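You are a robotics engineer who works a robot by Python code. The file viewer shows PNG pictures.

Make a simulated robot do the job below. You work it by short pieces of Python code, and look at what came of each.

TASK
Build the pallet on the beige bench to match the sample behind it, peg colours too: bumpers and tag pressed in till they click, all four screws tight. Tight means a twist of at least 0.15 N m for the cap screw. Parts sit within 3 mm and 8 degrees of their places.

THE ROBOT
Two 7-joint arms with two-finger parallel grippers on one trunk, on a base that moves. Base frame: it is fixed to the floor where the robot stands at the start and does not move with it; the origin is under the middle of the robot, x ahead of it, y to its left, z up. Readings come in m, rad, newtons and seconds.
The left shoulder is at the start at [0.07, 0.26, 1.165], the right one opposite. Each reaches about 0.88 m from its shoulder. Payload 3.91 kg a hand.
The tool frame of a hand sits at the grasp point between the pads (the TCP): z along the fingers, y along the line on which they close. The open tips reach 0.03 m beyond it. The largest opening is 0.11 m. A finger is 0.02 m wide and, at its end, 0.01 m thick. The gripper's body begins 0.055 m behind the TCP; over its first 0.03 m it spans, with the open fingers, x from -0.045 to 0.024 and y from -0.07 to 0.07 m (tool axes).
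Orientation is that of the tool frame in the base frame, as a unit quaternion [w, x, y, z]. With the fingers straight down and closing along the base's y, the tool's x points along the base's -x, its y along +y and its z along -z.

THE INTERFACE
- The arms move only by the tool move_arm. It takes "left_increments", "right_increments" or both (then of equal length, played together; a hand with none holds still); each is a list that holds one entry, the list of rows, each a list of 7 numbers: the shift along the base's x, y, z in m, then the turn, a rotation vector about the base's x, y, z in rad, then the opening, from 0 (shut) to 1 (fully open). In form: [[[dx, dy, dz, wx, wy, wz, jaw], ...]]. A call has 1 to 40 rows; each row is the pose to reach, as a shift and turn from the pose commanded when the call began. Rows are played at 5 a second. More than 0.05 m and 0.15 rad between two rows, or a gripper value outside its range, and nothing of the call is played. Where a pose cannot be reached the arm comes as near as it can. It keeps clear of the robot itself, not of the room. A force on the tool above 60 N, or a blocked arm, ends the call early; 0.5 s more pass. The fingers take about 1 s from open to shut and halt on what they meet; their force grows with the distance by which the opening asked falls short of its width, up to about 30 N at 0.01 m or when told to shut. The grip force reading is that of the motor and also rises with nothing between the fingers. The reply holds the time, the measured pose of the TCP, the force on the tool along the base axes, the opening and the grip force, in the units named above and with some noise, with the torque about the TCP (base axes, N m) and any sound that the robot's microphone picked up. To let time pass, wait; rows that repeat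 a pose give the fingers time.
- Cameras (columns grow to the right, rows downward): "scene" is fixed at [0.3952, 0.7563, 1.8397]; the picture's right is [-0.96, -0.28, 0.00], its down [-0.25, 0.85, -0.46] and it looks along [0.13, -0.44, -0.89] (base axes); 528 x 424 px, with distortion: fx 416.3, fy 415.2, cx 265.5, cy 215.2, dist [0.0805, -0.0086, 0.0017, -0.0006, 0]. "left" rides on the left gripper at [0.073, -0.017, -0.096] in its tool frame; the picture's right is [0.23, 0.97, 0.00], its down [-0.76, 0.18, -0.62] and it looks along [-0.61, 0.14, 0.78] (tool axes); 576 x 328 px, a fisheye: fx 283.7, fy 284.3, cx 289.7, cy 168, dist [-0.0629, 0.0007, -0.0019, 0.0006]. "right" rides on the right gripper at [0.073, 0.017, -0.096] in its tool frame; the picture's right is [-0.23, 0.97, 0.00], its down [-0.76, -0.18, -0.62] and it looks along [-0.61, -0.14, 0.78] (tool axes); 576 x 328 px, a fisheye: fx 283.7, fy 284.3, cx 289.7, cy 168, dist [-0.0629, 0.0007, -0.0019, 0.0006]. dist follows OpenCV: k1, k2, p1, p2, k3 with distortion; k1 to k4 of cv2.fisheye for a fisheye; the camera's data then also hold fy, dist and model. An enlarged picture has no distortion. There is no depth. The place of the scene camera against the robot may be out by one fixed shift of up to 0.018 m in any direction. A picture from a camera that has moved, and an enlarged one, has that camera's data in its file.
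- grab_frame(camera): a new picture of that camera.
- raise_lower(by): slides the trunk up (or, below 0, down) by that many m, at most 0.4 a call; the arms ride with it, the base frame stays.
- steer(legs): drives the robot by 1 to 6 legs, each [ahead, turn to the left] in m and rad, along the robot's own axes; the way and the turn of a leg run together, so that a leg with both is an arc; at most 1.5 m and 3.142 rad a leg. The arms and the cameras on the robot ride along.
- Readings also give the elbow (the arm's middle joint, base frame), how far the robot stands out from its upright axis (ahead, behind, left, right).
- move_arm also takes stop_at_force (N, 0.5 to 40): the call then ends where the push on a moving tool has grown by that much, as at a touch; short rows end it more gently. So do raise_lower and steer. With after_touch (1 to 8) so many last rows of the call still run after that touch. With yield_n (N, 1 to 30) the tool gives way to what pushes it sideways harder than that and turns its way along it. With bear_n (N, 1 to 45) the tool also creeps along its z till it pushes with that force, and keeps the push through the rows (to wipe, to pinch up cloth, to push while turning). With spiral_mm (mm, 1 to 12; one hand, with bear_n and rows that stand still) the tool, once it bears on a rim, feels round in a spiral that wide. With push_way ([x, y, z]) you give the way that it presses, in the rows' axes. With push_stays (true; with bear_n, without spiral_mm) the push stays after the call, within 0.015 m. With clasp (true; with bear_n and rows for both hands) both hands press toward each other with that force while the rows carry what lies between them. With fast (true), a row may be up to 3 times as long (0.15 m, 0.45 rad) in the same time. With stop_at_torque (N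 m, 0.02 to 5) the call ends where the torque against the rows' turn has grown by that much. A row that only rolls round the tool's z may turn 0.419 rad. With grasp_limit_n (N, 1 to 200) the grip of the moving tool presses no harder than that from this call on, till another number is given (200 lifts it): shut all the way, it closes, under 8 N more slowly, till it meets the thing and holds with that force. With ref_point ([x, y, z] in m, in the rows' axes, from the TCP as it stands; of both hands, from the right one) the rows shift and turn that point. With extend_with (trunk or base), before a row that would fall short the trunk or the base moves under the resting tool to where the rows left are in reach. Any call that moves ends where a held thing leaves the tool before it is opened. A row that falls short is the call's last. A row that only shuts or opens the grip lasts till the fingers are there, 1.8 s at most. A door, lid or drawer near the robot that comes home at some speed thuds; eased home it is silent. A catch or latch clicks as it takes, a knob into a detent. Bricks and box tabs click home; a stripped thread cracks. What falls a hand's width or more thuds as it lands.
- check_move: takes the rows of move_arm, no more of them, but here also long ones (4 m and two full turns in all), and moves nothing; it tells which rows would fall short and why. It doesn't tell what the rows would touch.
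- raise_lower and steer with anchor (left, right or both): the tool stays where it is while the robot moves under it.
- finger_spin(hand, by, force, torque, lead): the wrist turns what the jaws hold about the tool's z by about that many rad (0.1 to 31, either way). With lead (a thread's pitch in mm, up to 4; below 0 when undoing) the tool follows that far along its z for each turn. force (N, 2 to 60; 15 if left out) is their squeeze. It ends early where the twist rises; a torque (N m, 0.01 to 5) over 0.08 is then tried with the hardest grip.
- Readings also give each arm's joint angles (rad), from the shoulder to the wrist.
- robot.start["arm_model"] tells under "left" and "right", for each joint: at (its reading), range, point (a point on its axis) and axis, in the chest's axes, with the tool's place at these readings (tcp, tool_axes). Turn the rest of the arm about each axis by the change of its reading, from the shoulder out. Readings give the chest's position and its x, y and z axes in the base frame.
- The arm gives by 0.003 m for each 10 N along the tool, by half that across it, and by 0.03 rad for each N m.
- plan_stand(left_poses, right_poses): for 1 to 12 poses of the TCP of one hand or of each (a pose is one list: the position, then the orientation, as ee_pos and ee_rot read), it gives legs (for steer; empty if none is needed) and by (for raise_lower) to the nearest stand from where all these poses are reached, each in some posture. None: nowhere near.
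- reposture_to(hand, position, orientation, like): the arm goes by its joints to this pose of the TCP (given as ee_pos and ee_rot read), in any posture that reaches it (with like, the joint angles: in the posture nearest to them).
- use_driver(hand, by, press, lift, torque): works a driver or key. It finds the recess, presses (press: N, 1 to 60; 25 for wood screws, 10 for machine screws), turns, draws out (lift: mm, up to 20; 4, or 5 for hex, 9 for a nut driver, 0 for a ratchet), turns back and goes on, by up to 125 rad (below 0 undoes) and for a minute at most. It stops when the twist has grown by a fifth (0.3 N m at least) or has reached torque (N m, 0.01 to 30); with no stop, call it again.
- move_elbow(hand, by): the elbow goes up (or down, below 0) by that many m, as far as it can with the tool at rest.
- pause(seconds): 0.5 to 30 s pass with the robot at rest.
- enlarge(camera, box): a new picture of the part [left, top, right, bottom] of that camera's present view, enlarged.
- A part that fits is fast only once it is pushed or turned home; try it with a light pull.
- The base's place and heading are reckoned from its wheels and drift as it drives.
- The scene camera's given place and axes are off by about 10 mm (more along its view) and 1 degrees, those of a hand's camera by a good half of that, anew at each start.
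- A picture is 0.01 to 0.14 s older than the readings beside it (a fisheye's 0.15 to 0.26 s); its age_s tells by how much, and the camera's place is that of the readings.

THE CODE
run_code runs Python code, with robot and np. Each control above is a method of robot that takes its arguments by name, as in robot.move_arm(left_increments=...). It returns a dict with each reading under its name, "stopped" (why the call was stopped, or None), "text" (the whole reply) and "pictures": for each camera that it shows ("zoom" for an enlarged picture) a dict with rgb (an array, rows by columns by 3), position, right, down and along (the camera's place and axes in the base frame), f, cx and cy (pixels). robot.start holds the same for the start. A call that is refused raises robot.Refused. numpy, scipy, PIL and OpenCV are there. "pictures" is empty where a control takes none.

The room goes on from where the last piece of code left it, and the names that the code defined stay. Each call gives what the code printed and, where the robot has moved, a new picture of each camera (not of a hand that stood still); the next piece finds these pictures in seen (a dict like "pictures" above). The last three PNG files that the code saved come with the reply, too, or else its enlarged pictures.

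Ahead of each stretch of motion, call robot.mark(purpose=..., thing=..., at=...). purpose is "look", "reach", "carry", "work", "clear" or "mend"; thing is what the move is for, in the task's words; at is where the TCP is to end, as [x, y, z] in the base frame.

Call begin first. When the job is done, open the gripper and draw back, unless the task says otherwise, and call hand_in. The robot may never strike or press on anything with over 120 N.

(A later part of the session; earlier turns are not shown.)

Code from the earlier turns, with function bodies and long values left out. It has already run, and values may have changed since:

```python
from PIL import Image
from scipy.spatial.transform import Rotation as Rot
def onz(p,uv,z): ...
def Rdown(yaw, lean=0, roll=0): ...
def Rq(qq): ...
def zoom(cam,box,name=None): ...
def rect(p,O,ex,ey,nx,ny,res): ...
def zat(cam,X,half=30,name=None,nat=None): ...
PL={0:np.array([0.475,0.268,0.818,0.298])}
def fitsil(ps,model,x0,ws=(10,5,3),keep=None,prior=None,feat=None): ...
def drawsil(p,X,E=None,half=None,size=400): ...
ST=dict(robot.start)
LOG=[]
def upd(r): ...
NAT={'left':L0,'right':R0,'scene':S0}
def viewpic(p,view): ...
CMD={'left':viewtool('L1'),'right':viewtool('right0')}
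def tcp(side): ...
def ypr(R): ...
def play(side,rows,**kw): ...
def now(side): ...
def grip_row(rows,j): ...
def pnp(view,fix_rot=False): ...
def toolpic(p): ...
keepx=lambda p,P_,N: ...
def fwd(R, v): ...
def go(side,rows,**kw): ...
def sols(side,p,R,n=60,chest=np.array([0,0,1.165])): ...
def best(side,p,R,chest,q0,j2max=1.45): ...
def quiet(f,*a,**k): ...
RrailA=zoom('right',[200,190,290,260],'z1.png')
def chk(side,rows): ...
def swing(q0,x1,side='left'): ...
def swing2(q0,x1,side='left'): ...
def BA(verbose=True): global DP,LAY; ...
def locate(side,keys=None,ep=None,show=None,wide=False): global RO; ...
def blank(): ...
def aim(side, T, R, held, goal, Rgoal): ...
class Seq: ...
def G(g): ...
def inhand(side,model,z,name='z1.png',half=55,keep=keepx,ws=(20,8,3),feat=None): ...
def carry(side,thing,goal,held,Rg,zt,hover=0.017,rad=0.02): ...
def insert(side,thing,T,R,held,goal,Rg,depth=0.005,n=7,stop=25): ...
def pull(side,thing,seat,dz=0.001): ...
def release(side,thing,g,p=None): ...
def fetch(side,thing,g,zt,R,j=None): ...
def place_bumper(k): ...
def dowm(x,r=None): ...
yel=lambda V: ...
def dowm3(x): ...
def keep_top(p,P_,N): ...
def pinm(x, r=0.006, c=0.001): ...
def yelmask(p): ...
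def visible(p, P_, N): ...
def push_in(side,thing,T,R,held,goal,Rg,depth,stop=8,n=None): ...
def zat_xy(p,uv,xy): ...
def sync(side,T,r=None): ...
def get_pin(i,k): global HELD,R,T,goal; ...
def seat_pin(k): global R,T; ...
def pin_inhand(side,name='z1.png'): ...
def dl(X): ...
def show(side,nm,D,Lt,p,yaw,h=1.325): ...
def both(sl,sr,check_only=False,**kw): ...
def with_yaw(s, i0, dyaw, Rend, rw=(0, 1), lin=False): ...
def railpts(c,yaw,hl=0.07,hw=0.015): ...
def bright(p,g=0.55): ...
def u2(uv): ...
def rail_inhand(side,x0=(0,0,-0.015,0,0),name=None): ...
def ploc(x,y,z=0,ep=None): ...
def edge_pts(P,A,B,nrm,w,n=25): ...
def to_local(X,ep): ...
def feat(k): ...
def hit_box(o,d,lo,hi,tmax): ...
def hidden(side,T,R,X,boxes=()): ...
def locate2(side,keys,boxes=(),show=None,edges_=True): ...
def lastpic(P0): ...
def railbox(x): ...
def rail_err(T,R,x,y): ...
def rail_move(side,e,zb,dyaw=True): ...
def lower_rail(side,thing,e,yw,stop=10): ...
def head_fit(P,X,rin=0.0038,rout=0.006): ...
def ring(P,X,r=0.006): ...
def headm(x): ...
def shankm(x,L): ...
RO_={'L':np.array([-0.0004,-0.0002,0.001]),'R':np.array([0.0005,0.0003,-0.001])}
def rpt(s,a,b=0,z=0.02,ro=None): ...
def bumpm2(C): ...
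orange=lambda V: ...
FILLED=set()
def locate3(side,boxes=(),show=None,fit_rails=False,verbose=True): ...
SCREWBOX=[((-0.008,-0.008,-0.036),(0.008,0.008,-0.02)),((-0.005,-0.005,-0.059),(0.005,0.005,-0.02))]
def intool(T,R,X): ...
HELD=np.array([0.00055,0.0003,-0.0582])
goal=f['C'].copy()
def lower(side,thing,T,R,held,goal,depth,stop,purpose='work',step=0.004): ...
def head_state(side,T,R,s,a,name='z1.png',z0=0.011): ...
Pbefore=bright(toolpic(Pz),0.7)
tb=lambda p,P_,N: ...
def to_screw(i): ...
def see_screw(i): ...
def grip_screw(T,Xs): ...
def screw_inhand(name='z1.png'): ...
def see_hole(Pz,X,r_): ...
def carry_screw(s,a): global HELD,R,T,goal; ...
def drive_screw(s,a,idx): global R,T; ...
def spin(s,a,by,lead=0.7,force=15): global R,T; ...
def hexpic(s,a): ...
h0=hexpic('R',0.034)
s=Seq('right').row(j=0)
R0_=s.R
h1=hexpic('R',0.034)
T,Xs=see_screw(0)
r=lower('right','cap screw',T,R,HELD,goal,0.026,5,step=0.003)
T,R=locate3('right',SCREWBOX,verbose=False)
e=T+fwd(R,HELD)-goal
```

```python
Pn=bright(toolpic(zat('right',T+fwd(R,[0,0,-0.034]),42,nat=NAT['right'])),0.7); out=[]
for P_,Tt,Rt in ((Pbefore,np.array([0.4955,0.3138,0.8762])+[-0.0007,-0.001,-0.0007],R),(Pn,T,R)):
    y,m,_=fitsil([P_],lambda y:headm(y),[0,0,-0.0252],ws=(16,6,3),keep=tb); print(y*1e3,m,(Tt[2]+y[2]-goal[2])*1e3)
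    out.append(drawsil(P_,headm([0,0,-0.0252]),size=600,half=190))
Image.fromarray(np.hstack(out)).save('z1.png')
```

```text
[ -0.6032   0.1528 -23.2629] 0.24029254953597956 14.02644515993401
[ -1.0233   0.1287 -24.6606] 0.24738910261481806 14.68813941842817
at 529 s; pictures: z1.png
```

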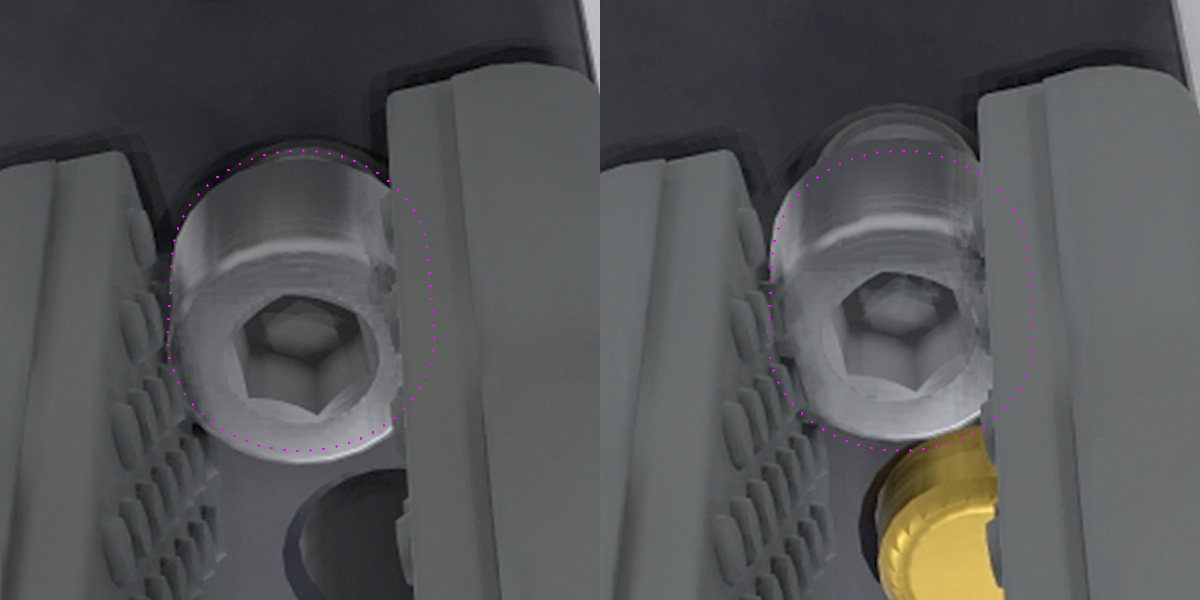

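```python
FILLED.add(('R',1)); print(spin('R',-0.034,21,1.5,20))
```

```text
right t 592.6 pos [0.451, 0.222, 0.8744] ypr [1.3298 0.01   0.0002] F [0.3, 0.0, -0.1] T [0.02, 0.02, -0.02] gap 0.0188 0.1 stop None ['fingers rolled: 20.944', 'strokes: 8']
[1.175, 0.044, -1.733, 1.77, -1.48, -0.414, 2.635]
right holes [] edges [('L', 1, -0.2)] bumpers [('bFR', -0.04, 0.1), ('bNL', -0.02, 0.14)]
  rails [-0.1     0.4591 -0.0484  0.25    0.1     0.    ] sd [0.15   0.1446 2.0036 0.15   0.15   2.    ]
  true [0.4522 0.2204 0.8741] [1.33   0.0092 0.0014] n [-0.6389  0.8567 -0.5436  0.2497  0.6418 -0.3376] sd [0.3699 0.2347 0.1852 2.4262 2.3311 2.0881] true-cmd [ 0.3411  0.634  -3.4848]
head free [-34.428  -38.7444] 10.24 res 0.28 | on axis: top above rail 8.47 side [ 0.09 -0.04] | tips above rail 5.86 axis off [ 0.08 -0.08]
False
at 593 s; pictures: scene, right, z1.png
```

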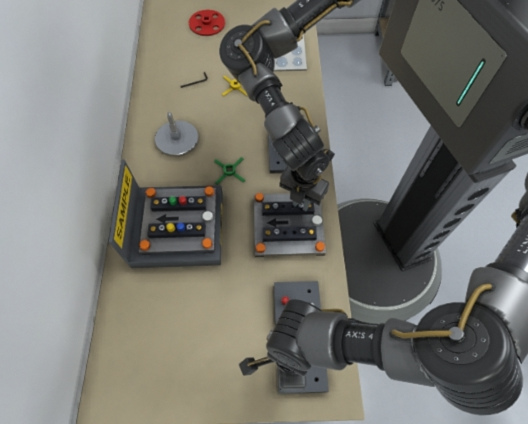

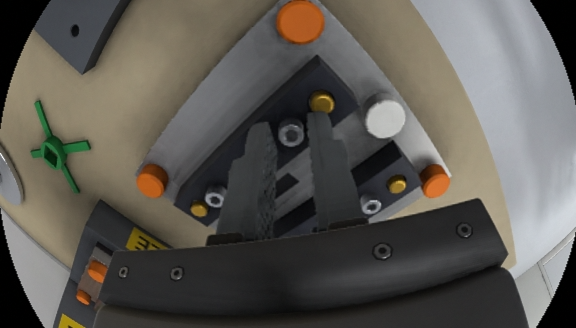

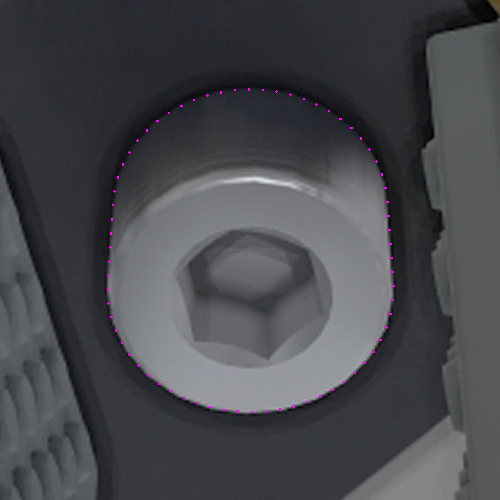

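```python
tg=T-[0,0,0.0014]; robot.mark(purpose='work',thing='cap screw',at=tg.tolist())
r=Seq('right').row(tg).go()
print(spin('R',-0.034,7,0.4,30))
```

```text
right t 593.2 pos [0.4516, 0.2197, 0.8734] ypr [1.3298 0.0088 0.0018] F [1.0, 0.0, 3.6] T [-0.02, 0.05, -0.01] gap 0.0188 0.0 stop None ["right joints allow a turn about the tool's z of: [0.349, -5.934]"]
right t 623.9 pos [0.4528, 0.2216, 0.8729] ypr [-2.3226 -0.0034  0.0029] F [0.1, 0.6, -0.3] T [0.0, -0.02, 0.0] gap 0.0187 0.0 stop the twist at the wrist rose to the torque asked for ['fingers rolled: 4.067', 'strokes: 4', 'stopped: the twist at the wrist rose to the torque asked for']
[1.279, 0.017, -1.89, 1.792, -1.318, -0.351, 0.04]
right holes [('L', -0.0125, 0.8), ('L', 0.0125, 0.4), ('R', -0.0125, 0.8), ('R', 0.0125, 0.2)] edges [('L', 1, 0.0), ('L', 1, 0.3), ('R', -1, -0.4)] bumpers [('bNL', 0.05, 0.1)]
  rails [0.1111 0.8195 0.0659 0.148  0.016  0.4261] sd [0.1379 0.1731 1.716  0.1726 0.1598 1.8186]
  true [0.4525 0.2207 0.8731] [-2.3236 -0.0033  0.0014] n [-0.0982  0.8104  0.8729  1.2147 -0.1136 -0.591 ] sd [0.2098 0.1808 0.2743 2.4378 2.0384 1.4035] true-cmd [0.2887 0.3603 0.3768]
head free [-33.5012 -37.8677] 8.95 res 0.27 | on axis: top above rail 8.56 side [ 0.02 -0.04] | tips above rail 4.84 axis off [0.55 0.13]
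True
at 624 s; pictures: scene, right, z1.png
```

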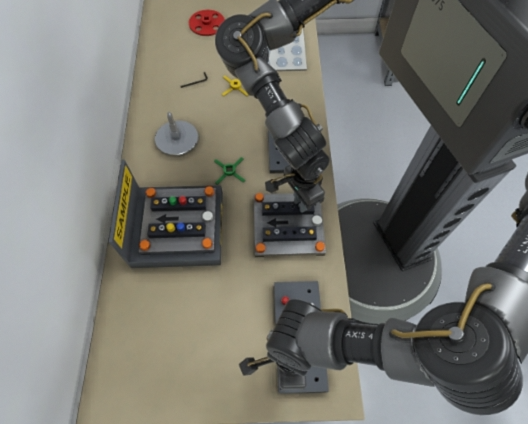

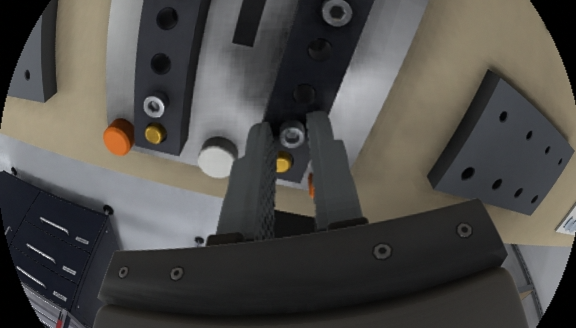

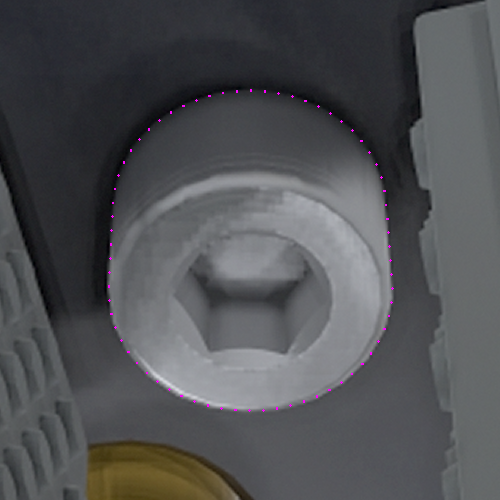

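```python
RO_['L']=np.array([0.0001,0.0007,0.0]); RO_['R']=np.array([0.00015,0.0,0.0004])
RT=Rdown(PL[1][3]-np.pi+0.40)
def to_head(a,y):
    X=ploc(a,y,0.02); tg=X+[0,0,0.033]; robot.mark(purpose='reach',thing='cap screw',at=tg.tolist())
    Seq('right').arc(tg,X[2]+0.052,RT,G(0.022),rad=0.012,n=7).row().row().go()
to_head(-0.034,0.038)
T,R=locate3('right'); head_state('right',T,R,'L',-0.034,z0=0.008); print(intool(T,R,ploc(-0.034,0.038,0.02))*1e3)
```

```text
right t 626.1 pos [0.4308, 0.2927, 0.8712] ypr [-2.4367 -0.0019 -0.0007] F [0.1, 0.5, -0.5] T [0.01, 0.0, 0.01] gap 0.0215 0.1 stop None ["right joints allow a turn about the tool's z of: [2.967, -3.316]"]
right holes [('L', -0.0125, 0.3), ('L', 0.0125, 0.8), ('R', -0.0125, 1.4), ('R', 0.0125, 1.2)] edges [('L', -1, -0.4), ('R', -1, -0.3), ('R', -1, -0.4), ('R', -1, -0.4)] bumpers [('bNR', -0.01, 0.11)]
  rails [ 0.0854  0.8196 -0.8068  0.1801 -0.0647  0.5438] sd [0.1308 0.1684 1.9294 0.1045 0.1317 1.7144]
  true [0.4296 0.2918 0.8721] [-2.4359 -0.0023 -0.002 ] n [-0.405   0.7756  0.4121 -0.1531 -1.6727  0.237 ] sd [0.1668 0.1964 0.2783 1.8635 2.2682 1.2994] true-cmd [ 0.1409 -0.6924  0.9074]
head free [-33.5961  38.0112] 8.86 res 0.28 | on axis: top above rail 8.58 side [ 0.33 -0.65] | tips above rail 3.91 axis off [-0.79 -1.15]
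[ -0.4186  -0.5502 -33.9077]
at 626 s; pictures: scene, right, z1.png
```

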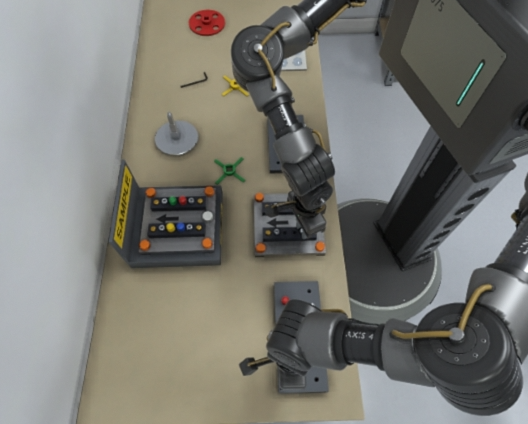

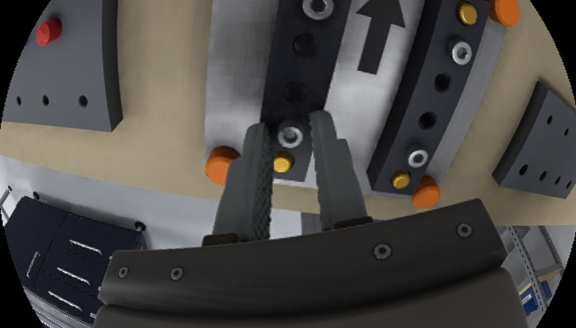

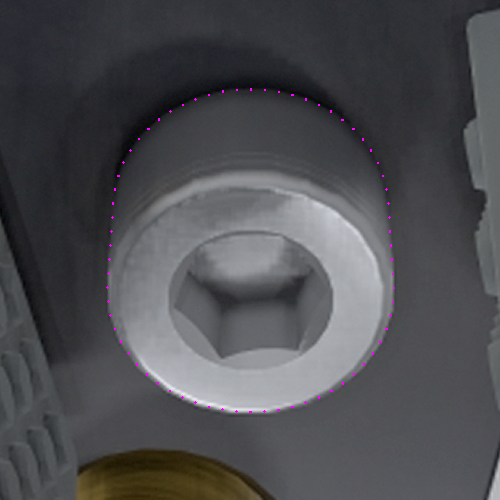

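```python
def twist_test(a,y,s_,ang=0.3):
    global T,R
    X=ploc(a,y,0.02); h0=hexpic2(X); d=X-T; d[2]=-0.0004; p=CMD['right'][0]+d
    robot.mark(purpose='work',thing='cap screw',at=p.tolist())
    s=Seq('right').row(p).row(j=0); R0_=s.R
    for k in (1,2,3): s.row(R=Rot.from_euler('z',-ang*k/3)*R0_)
    r=s.row().row().go()
    T,R=locate3('right',verbose=False); h1=hexpic2(X); Image.fromarray(np.hstack([h0,h1])).save('z1.png'); return r['right_torque'][2]
def hexpic2(X):
    X=X+[0,0,0.008]; P=lastpic(zat('right',X,22,nat=NAT['right']))
    c,sn=np.cos(PL[1][3]),np.sin(PL[1][3]); ex=-np.array([sn,-c,0]); ey=-np.array([-c,-sn,0])
    return np.clip(255*(rect(P,X-0.008*ex-0.008*ey,ex,ey,400,400,4e-5)/255)**0.7,0,255).astype(np.uint8)
print(twist_test(-0.034,0.038,'L'))
```

```text
right t 627.7 pos [0.4304, 0.2931, 0.8709] ypr [-2.739  -0.0028  0.0035] F [1.4, -0.6, 2.9] T [-0.03, 0.01, 0.06] gap 0.0118 30.0 stop None ["right joints allow a turn about the tool's z of: [2.618, -3.665]"]
  true [0.4295 0.2924 0.8717] [-2.7337 -0.0015  0.0018] n [-0.3621  0.5206 -0.1648  1.0075 -1.1606  6.6589] sd [0.1602 0.1765 0.2465 1.8733 2.3814 1.2493] true-cmd [ 0.1912 -0.7939  0.8997]
0.06
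at 628 s; pictures: scene, right, z1.png
```

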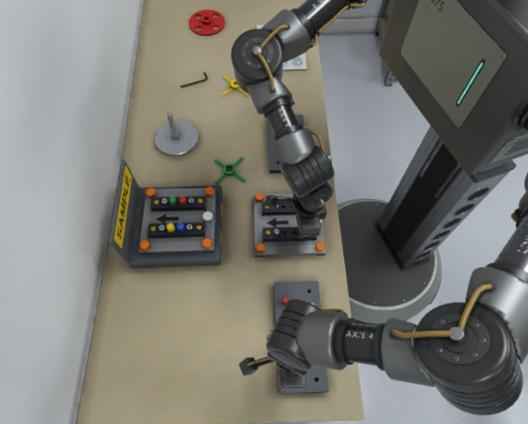

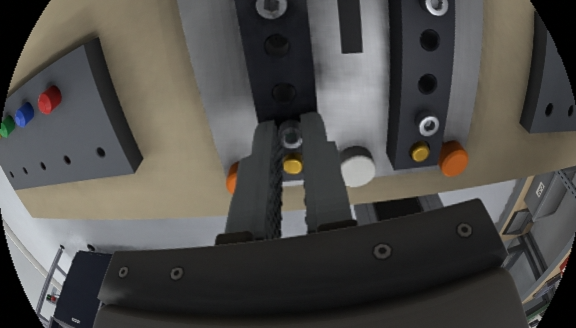

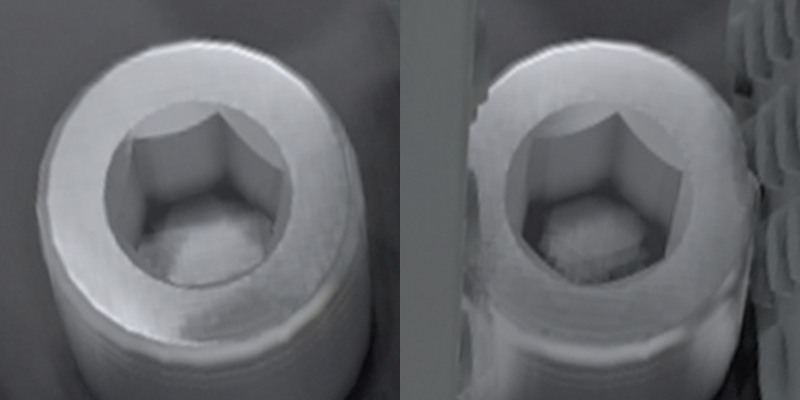

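```python
X=ploc(-0.034,0.038,0.02); h0=hexpic2(X)
robot.mark(purpose='work',thing='cap screw',at=CMD['right'][0].tolist())
s=Seq('right'); R0_=s.R
for k in (1,2,3,4,5): s.row(R=Rot.from_euler('z',-0.06*k)*R0_)
r=s.go(stop_at_torque=0.15)
T,R=locate3('right',verbose=False); h1=hexpic2(X); Image.fromarray(np.hstack([h0,h1])).save('z1.png')
```

```text
right t 629.1 pos [0.4306, 0.293, 0.8708] ypr [-3.0376  0.002   0.0001] F [0.7, -0.7, 0.3] T [-0.02, -0.04, 0.11] gap 0.0113 29.4 stop None ["right joints allow a turn about the tool's z of: [2.443, -3.84]"]
  true [0.4295 0.2923 0.8716] [-2.9978  0.0012 -0.0003] n [ 0.0325  0.1991  0.608   1.1257 -0.7329 40.5039] sd [0.162  0.1737 0.2695 1.9715 2.358  1.354 ] true-cmd [ 0.1947 -0.8866  0.758 ]
at 629 s; pictures: scene, right, z1.png
```

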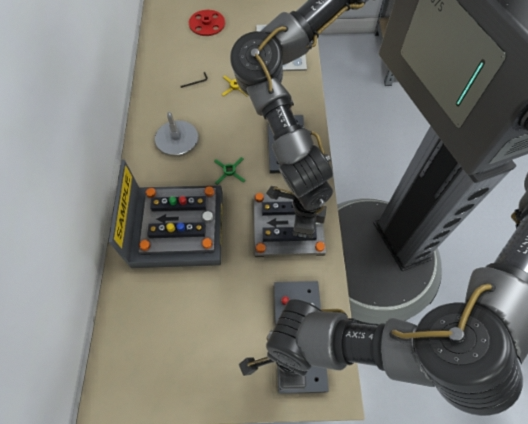

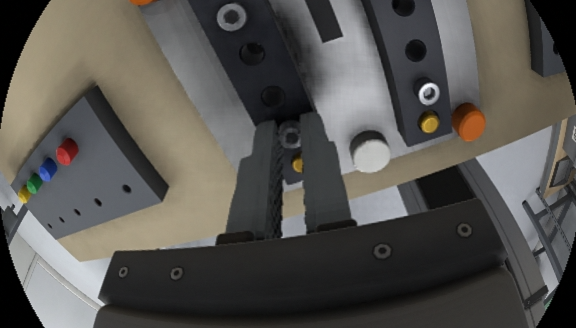

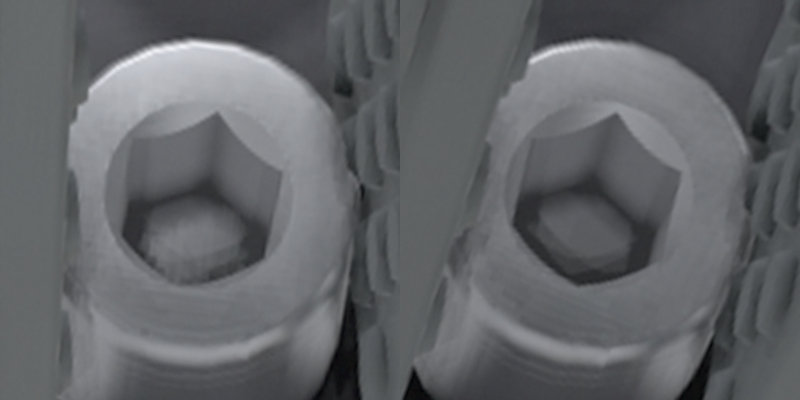

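```python
for i in range(4):
    r=upd(robot.pause(seconds=0.5)); print(r['right_torque'],r.get('right_mean force'),r['right_finger_gap'],r['right_finger_force'],ypr(Rq(r['right_ee_rot']))[0])
K=viewpic(zoom('scene',[170,58,222,100],'z1.png'),'scene0')
Image.fromarray(RrailA['rgb']).crop((360,150,576,300)).resize((864,600),Image.BICUBIC).save('z2.png')
RA=viewpic(RrailA,'R1')
for nm,uv in (('short end',(385,221)),('bend',(424,192)),('long end',(556,262))): print(nm,onz(RA,uv,0.802))
```

```text
[-0.01, 0.02, 0.02] [0.46, -1.5, 0.99] 0.0113 29.8 -3.039579011101111
[-0.05, 0.01, 0.01] [0.09, -0.85, 0.34] 0.0113 30.0 -3.039579011101111
[0.04, -0.01, 0.02] [0.09, -0.56, 0.56] 0.0113 30.1 -3.039579011101111
[0.0, 0.01, 0.04] [-0.03, -0.96, 0.59] 0.0113 30.3 -3.039579011101111
short end [ 0.8763 -0.205   0.802 ]
bend [ 0.8594 -0.1782  0.802 ]
long end [ 0.9299 -0.1235  0.802 ]
at 631 s; pictures: scene, z1.png, z2.png
```

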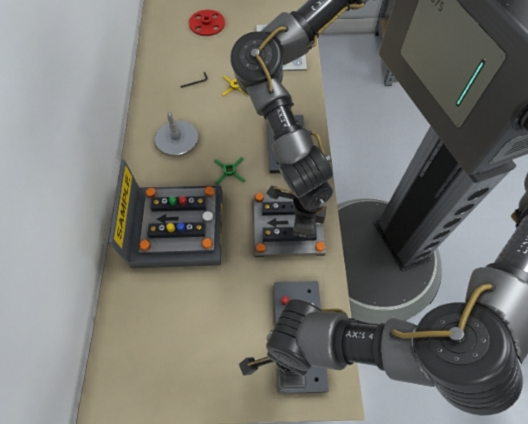

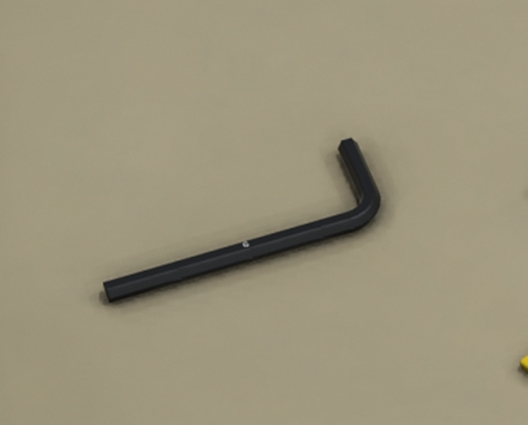

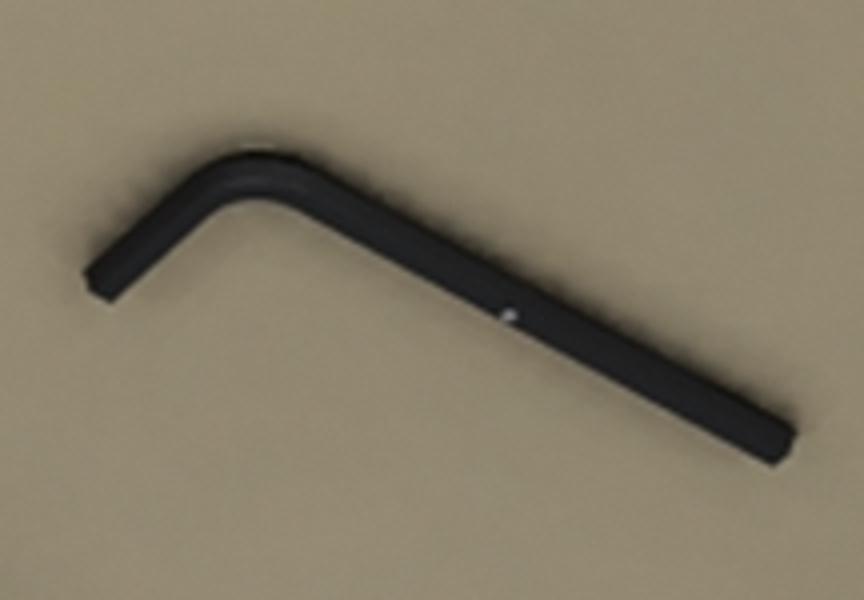

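```python
robot.mark(purpose='work',thing='cap screw',at=CMD['right'][0].tolist())
s=Seq('right'); R0_=s.R
for k in (1,2,3): s.row(R=Rot.from_euler('z',-0.13*k)*R0_)
r=s.go(stop_at_torque=0.15); print(r['text'][-400:])
```

```text
right t 632.3 pos [0.429, 0.2939, 0.8707] ypr [2.9775 0.0002 0.002 ] F [-0.3, -0.6, 0.5] T [0.0, 0.03, -0.09] gap 0.0117 29.9 stop stopped in row 3 (right hand): the torque grew by the amount asked; the commanded pose is now the measured one ["right joints allow a turn about the tool's z of: [2.094, -4.189]", 'stopped in row 3 (right hand): the torque grew by the amount asked; the commanded pose is now the measured one']
the tool's z of: [2.094, -4.189]
trunk travel left (down, up): [-0.83, 0.11]
robot x, y, heading: [0.15, 0.0135, 0.655]
stands out: [0.656, 0.284, 0.535, 0.326]
chest position: [0.1487, 0.0167, 1.3198]
chest axes: [[0.7938, 0.6082, -0.0001], [-0.6082, 0.7938, -0.0002], [0.0, 0.0002, 1.0]]
stopped in row 3 (right hand): the torque grew by the amount asked; the commanded pose is now the measured one
at 632 s; pictures: scene, right
```

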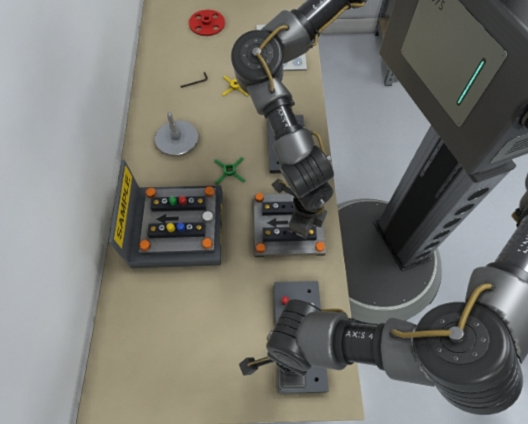

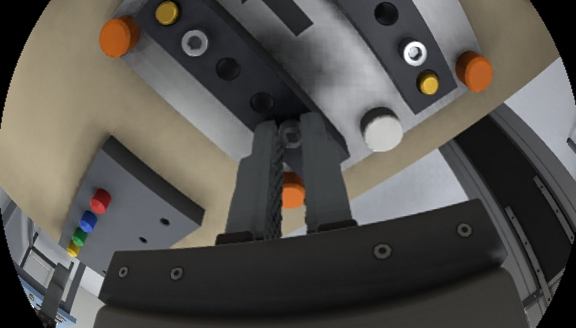

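```python
LAT=PL[1][3]-np.pi
T,R=locate3('right',verbose=False); X=ploc(-0.034,0.038,0.02); h0=hexpic2(X); print(intool(T,R,X)*1e3)
CMD['right']=(T.copy(),Rdown(ypr(Rq(ST['right_ee_rot']))[0]))
def final_twist(X,thr,p=None,th0=0.55,th1=-0.55):
    global T,R
    robot.mark(purpose='work',thing='cap screw',at=CMD['right'][0].tolist())
    s=Seq('right').row(j=0); n=int(np.ceil((th0-th1)/0.14))
    s.go()
    s=Seq('right')
    for k in range(1,n+1): s.row(R=Rot.from_euler('z',(th1-th0)*k/n)*s.R0)
    r=s.go(stop_at_torque=thr); th=(ypr(Rq(r['right_ee_rot']))[0]-LAT+np.pi)%(2*np.pi)-np.pi; print('theta',th)
    CMD['right']=(CMD['right'][0],Rdown(LAT+th)); return r
robot.mark(purpose='work',thing='cap screw',at=T.tolist())
s=Seq('right').row(j=G(0.019)); s.path([np.array([X[0],X[1],T[2]])],Rdown(LAT+0.55),n=11).go()
r=final_twist(X,0.19)
T,R=locate3('right',verbose=False); h1=hexpic2(X); Image.fromarray(np.hstack([h0,h1])).save('z1.png')
```

```text
true [0.4292 0.2923 0.8715] [ 2.9759 -0.0002 -0.001 ] n [ 1.2189  0.6627 -0.1986  3.9392 -1.3217 -3.9184] sd [0.15   0.1934 0.183  2.3034 2.6498 0.7566] true-cmd [-0.1388 -0.9416  0.7006]
[ -0.2413  -0.2593 -33.3009]
right t 635.2 pos [0.4293, 0.2935, 0.8725] ypr [-2.2832  0.0027 -0.001 ] F [-0.4, 0.6, 0.9] T [-0.01, 0.01, -0.04] gap 0.0185 0.1 stop None ["right joints allow a turn about the tool's z of: [3.142, -3.142]"]
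right t 635.7 pos [0.4294, 0.293, 0.8724] ypr [-2.2832  0.0027 -0.001 ] F [0.2, 0.5, 1.0] T [0.04, 0.02, -0.03] gap 0.0118 30.2 stop None ["right joints allow a turn about the tool's z of: [3.142, -3.142]"]
right t 638.1 pos [0.4296, 0.2932, 0.873] ypr [-3.1116 -0.0001  0.004 ] F [0.0, -1.0, 0.2] T [0.03, 0.01, -0.02] gap 0.0109 30.2 stop stopped in row 7 (right hand): the torque grew by the amount asked; the commanded pose is now the measured one ["right joints allow a turn about the tool's z of: [2.269, -4.014]", 'stopped in row 7 (right hand): the torque grew by the amount asked; the commanded pose is now the measured one']
theta -0.2709979522604473
  true [0.4296 0.2924 0.8726] [-3.1144 -0.0008  0.0038] n [-0.9698  0.5726 -1.0086  1.6512 -0.7457 -3.0495] sd [0.1692 0.1804 0.2853 2.0937 2.4084 1.3657] true-cmd [ 0.1512 -0.0953  1.1084]
at 638 s; pictures: scene, right, z1.png
```

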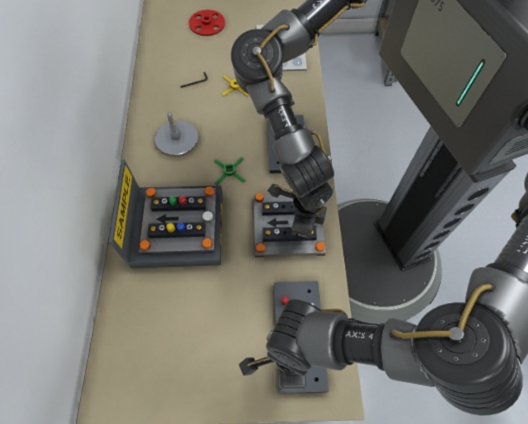

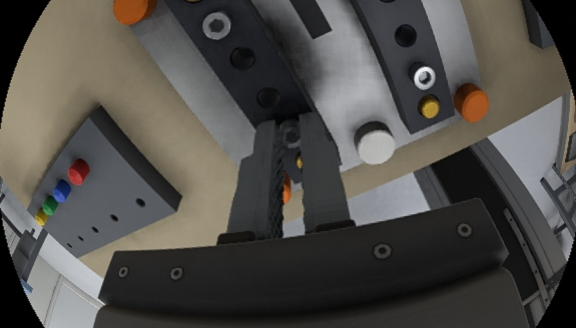

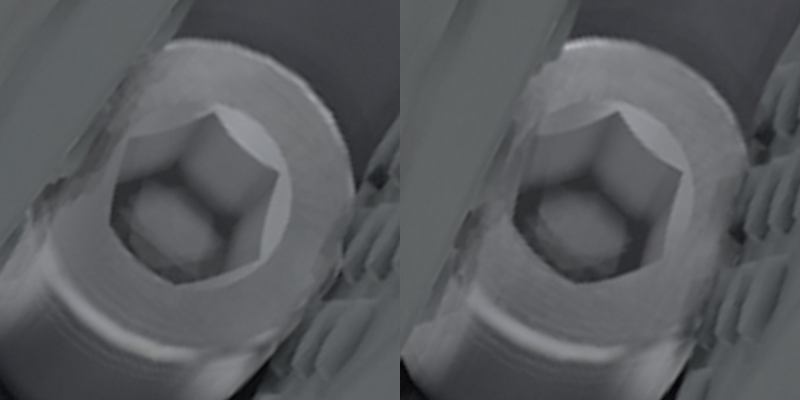

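```python
def check_screw(a,y):
    global T,R
    T,R=locate3('right',verbose=False); CMD['right']=(T-[0,0,0.0005],CMD['right'][1])
    release('right','cap screw',0.021)
    X=ploc(a,y,0.02); tg=X+[0,0,0.0333]; robot.mark(purpose='reach',thing='cap screw',at=tg.tolist())
    s=Seq('right').arc(tg,X[2]+0.052,Rdown(LAT+0.55),rad=0.012,n=11).row(j=0); s.go()
    T,R=locate3('right',verbose=False); print('axis off',intool(T,R,X)*1e3); h0=hexpic2(X)
    robot.mark(purpose='work',thing='cap screw',at=CMD['right'][0].tolist())
    s=Seq('right')
    for k in range(1,9): s.row(R=Rot.from_euler('z',-1.1*k/8)*s.R0)
    r=s.go(stop_at_torque=0.19); th=(ypr(Rq(r['right_ee_rot']))[0]-LAT+np.pi)%(2*np.pi)-np.pi; print('theta',th); CMD['right']=(CMD['right'][0],Rdown(LAT+th))
    T,R=locate3('right',verbose=False); h1=hexpic2(X); Image.fromarray(np.hstack([h0,h1])).save('z1.png'); return r['stopped']
print(check_screw(0.034,0.038))
```

```text
true [0.4296 0.2924 0.8726] [-3.1144 -0.0008  0.0038] n [-0.9732  0.5712 -1.0196  1.6332 -0.7693 -3.031 ] sd [0.1691 0.1798 0.2851 2.091  2.4153 1.3648] true-cmd [ 0.1478 -0.0967  1.0975]
right t 638.6 pos [0.4296, 0.2936, 0.8729] ypr [-3.1116 -0.0001  0.004 ] F [0.1, 0.7, -0.4] T [0.03, -0.04, 0.01] gap 0.0207 0.2 stop None ["right joints allow a turn about the tool's z of: [2.269, -4.014]"]
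right t 641.6 pos [0.4955, 0.3133, 0.8712] ypr [-2.2922 -0.0043  0.0046] F [0.8, -1.4, -0.5] T [-0.01, 0.0, 0.01] gap 0.0122 30.1 stop None ["right joints allow a turn about the tool's z of: [3.316, -2.967]"]
  true [0.4941 0.3133 0.8716] [-2.2921 -0.005   0.0051] n [-0.0629  2.0319 -0.7768  1.1455  0.7632 -0.1564] sd [0.1237 0.1251 0.226  2.2658 1.8102 0.9828] true-cmd [-0.2701  0.5902  0.0983]
axis off [  0.0969   0.421  -33.4018]
right t 644.7 pos [0.4956, 0.3133, 0.8714] ypr [ 2.903  -0.0035  0.0044] F [-0.1, -1.3, 1.0] T [0.04, -0.01, 0.14] gap 0.0122 30.3 stop None ["right joints allow a turn about the tool's z of: [2.269, -4.189]"]
theta -0.5395435192458393
  true [0.4947 0.3127 0.8719] [ 2.9298 -0.0047  0.0062] n [-0.3822  0.7561  0.0292 -0.8083  1.1033 28.6972] sd [0.143  0.1949 0.1927 2.0307 2.4301 1.5631] true-cmd [0.2945 0.0189 0.4057]
None
at 645 s; pictures: scene, right, z1.png
```

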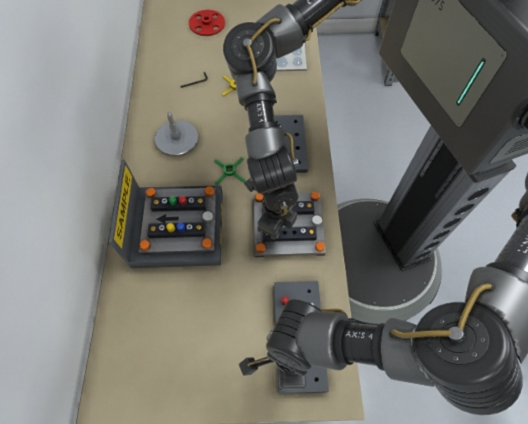

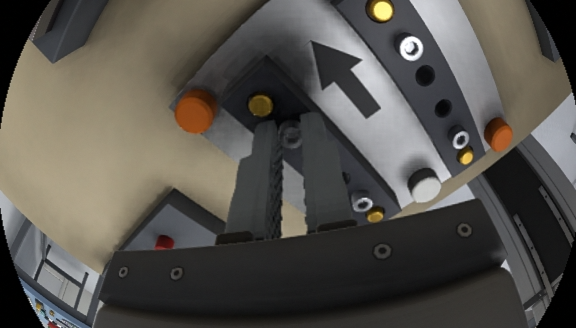

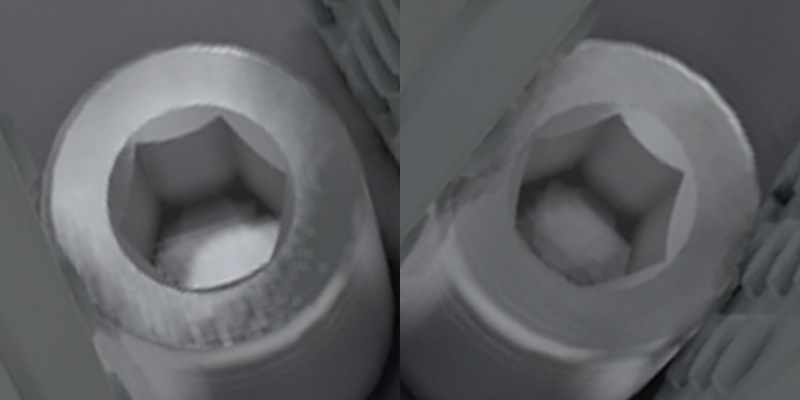

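```python
release('right','cap screw',0.019)
robot.mark(purpose='work',thing='cap screw',at=CMD['right'][0].tolist())
s=Seq('right')
for k in range(1,9): s.row(R=Rot.from_euler('z',1.1*k/8)*s.R0)
r=s.go(stop_at_torque=0.025); th=(ypr(Rq(r['right_ee_rot']))[0]-LAT+np.pi)%(2*np.pi)-np.pi; print('theta',th); CMD['right']=(CMD['right'][0],Rdown(LAT+th))
tz=[l['left_torque'][2] for l in LOG[-40:] if 'left_torque' in l]; print(np.std(tz))
```

```text
right t 645.5 pos [0.4956, 0.3134, 0.8712] ypr [ 2.8909 -0.0072  0.007 ] F [0.4, 1.1, -0.1] T [-0.01, 0.0, -0.01] gap 0.0188 0.2 stop None ["right joints allow a turn about the tool's z of: [2.269, -4.189]"]
right t 647.7 pos [0.4953, 0.3132, 0.8712] ypr [-2.2859 -0.0015  0.0081] F [-0.2, -0.7, -0.3] T [0.01, -0.03, -0.03] gap 0.0188 0.1 stop None ["right joints allow a turn about the tool's z of: [3.316, -2.967]"]
theta 0.5547357401269593
0.02414021540914662
at 648 s; pictures: scene, right
```

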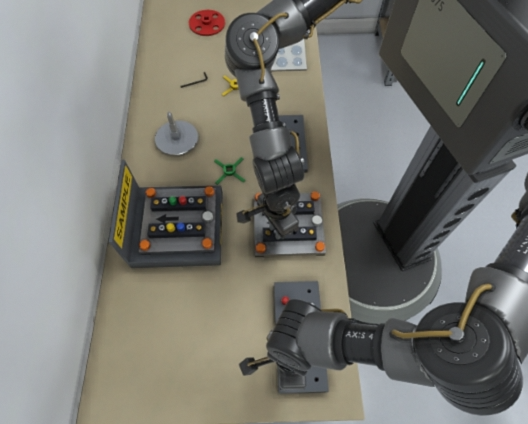

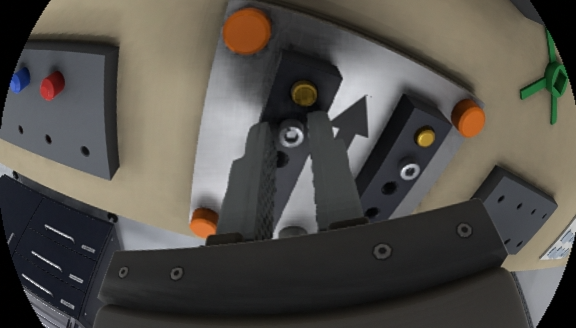

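```python
X=ploc(0.034,0.038,0.02)
robot.mark(purpose='work',thing='cap screw',at=CMD['right'][0].tolist())
r=Seq('right').row(j=0).row().row().row().go()
T,R=locate3('right',verbose=False); print('axis off',intool(T,R,X)*1e3); h0=hexpic2(X)
s=Seq('right')
for k in range(1,9): s.row(R=Rot.from_euler('z',-1.1*k/8)*s.R0)
r=s.go(stop_at_torque=0.165); th=(ypr(Rq(r['right_ee_rot']))[0]-LAT+np.pi)%(2*np.pi)-np.pi; print('theta',th); CMD['right']=(CMD['right'][0],Rdown(LAT+th))
T,R=locate3('right',verbose=False); h1=hexpic2(X); Image.fromarray(np.hstack([h0,h1])).save('z1.png')
```

```text
right t 649.0 pos [0.4955, 0.3134, 0.8711] ypr [-2.2859 -0.0015  0.0081] F [1.2, -0.4, 0.6] T [-0.08, -0.09, 0.02] gap 0.0118 29.2 stop None ["right joints allow a turn about the tool's z of: [3.316, -2.967]"]
  true [0.4946 0.313  0.8717] [-2.285  -0.0032  0.0071] n [-0.4685  1.7086  0.2181  0.2495 -0.2914 -1.5296] sd [0.1301 0.1193 0.223  2.0785 2.0367 0.9954] true-cmd [0.158  0.353  0.1485]
axis off [  0.2648  -0.1244 -33.4494]
right t 651.8 pos [0.4957, 0.3132, 0.8714] ypr [ 2.9011 -0.0015  0.0042] F [0.6, -1.0, 0.3] T [0.0, 0.04, 0.15] gap 0.0119 30.1 stop None ["right joints allow a turn about the tool's z of: [2.269, -4.189]"]
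theta -0.5415242623673606
  true [0.4946 0.3127 0.8719] [ 2.9249 -0.0005  0.0023] n [ 0.2555  0.5656  0.0614  1.1125 -0.5543 25.3343] sd [0.1356 0.1976 0.1914 2.0499 2.2445 1.3326] true-cmd [0.2014 0.0199 0.3472]
at 652 s; pictures: scene, right, z1.png
```

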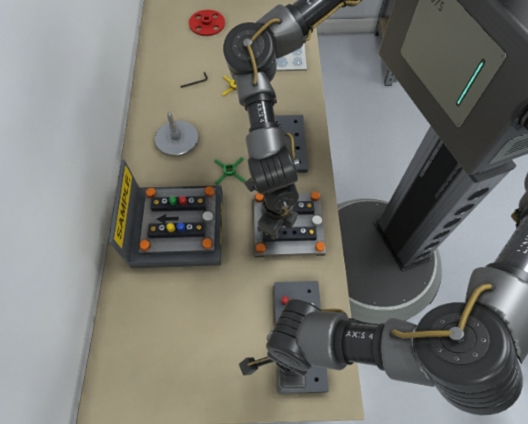

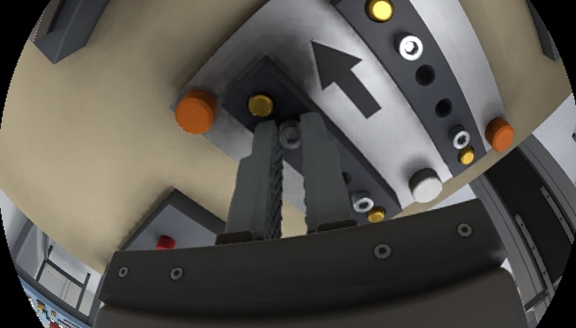

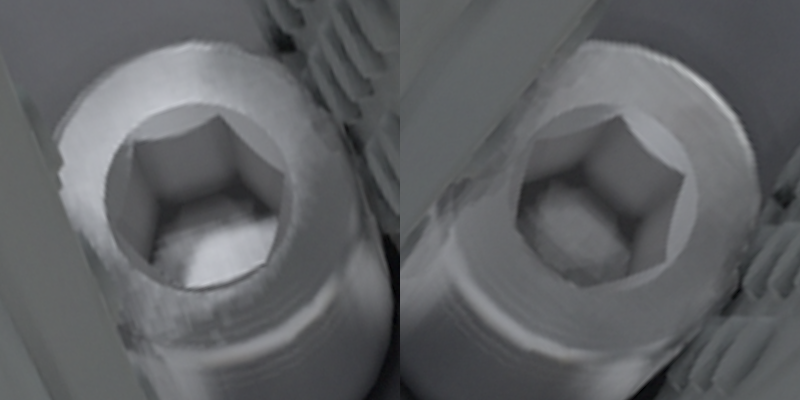

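```python
KS=viewpic(K,'scene0') if False else K
for nm,uv in (('short end',(346,143)),('bend',(374,215)),('long end',(107,291))): print(nm,onz(K,uv,0.802))
HEAD=0.654; BASE=np.array([0.1487,0.0167,0])
def rb(x,y,z): return BASE+np.array([np.cos(HEAD)*x-np.sin(HEAD)*y,np.sin(HEAD)*x+np.cos(HEAD)*y,z])
kb=np.array([0.857,-0.177,0.802]); ke=np.array([0.930,-0.1235,0.802]); ky=np.arctan2(*(ke-kb)[1::-1]); print(ky)
gp=ke-0.016*(ke-kb)/np.linalg.norm(ke-kb)
def longrows(side,poses,j=0.2):
    p0,R0_=CMD[side]; return [[*map(float,np.array(p)-p0),*map(float,(R*R0_.inv()).as_rotvec()),j] for p,R in poses]
p0,Rc=CMD['right']; y0=ypr(Rc)[0]
for nm,yp in (('P1',ky-2*np.pi),('P2',ky-np.pi)):
    y0u=y0-2*np.pi if y0>0 else y0
    for hy in (0.0,0.6,1.0,1.4):
        Rp=Rdown(yp); Rh=Rot.from_euler('z',HEAD+hy)*Rot.from_euler('y',-np.pi/2)*Rot.from_euler('z',-ky)*Rp
        key=rb(0.46,-0.11,0.955); th=key-0.028*Rh.as_matrix()[:,2]
        Rm=Rp*Rot.from_rotvec((Rp.inv()*Rh).as_rotvec()/2)
        poses=[(p0+[0,0,0.05],Rc),((p0+gp)/2*[1,1,0]+[0,0,0.93],Rdown((y0u+yp)/2)),(gp+[0,0,0.10],Rp),(gp+[0,0,0.028],Rp),(gp+[0,0,0.09],Rp),((gp+th)/2*[1,1,0]+[0,0,0.96],Rm),(th,Rh)]
        print(nm,hy,chk('right',longrows('right',poses))[:200])
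```

```text
short end [ 0.8784 -0.2071  0.802 ]
bend [ 0.8592 -0.1794  0.802 ]
long end [ 0.9309 -0.1259  0.802 ]
0.6324518347139151
P1 0.0 every row is in reach
P1 0.6 every row is in reach
P1 1.0 every row is in reach
P1 1.4 every row is in reach
P2 0.0 right hand would fall short: row 7 (row 7: joint 5, 7 at its end (1 is at the shoulder); short by 0.162 m and 0.524 rad; another posture of the arm reaches the last pose; with extend_with the robot lo
P2 0.6 every row is in reach
P2 1.0 every row is in reach
P2 1.4 every row is in reach
at 652 s; pictures: scene
```

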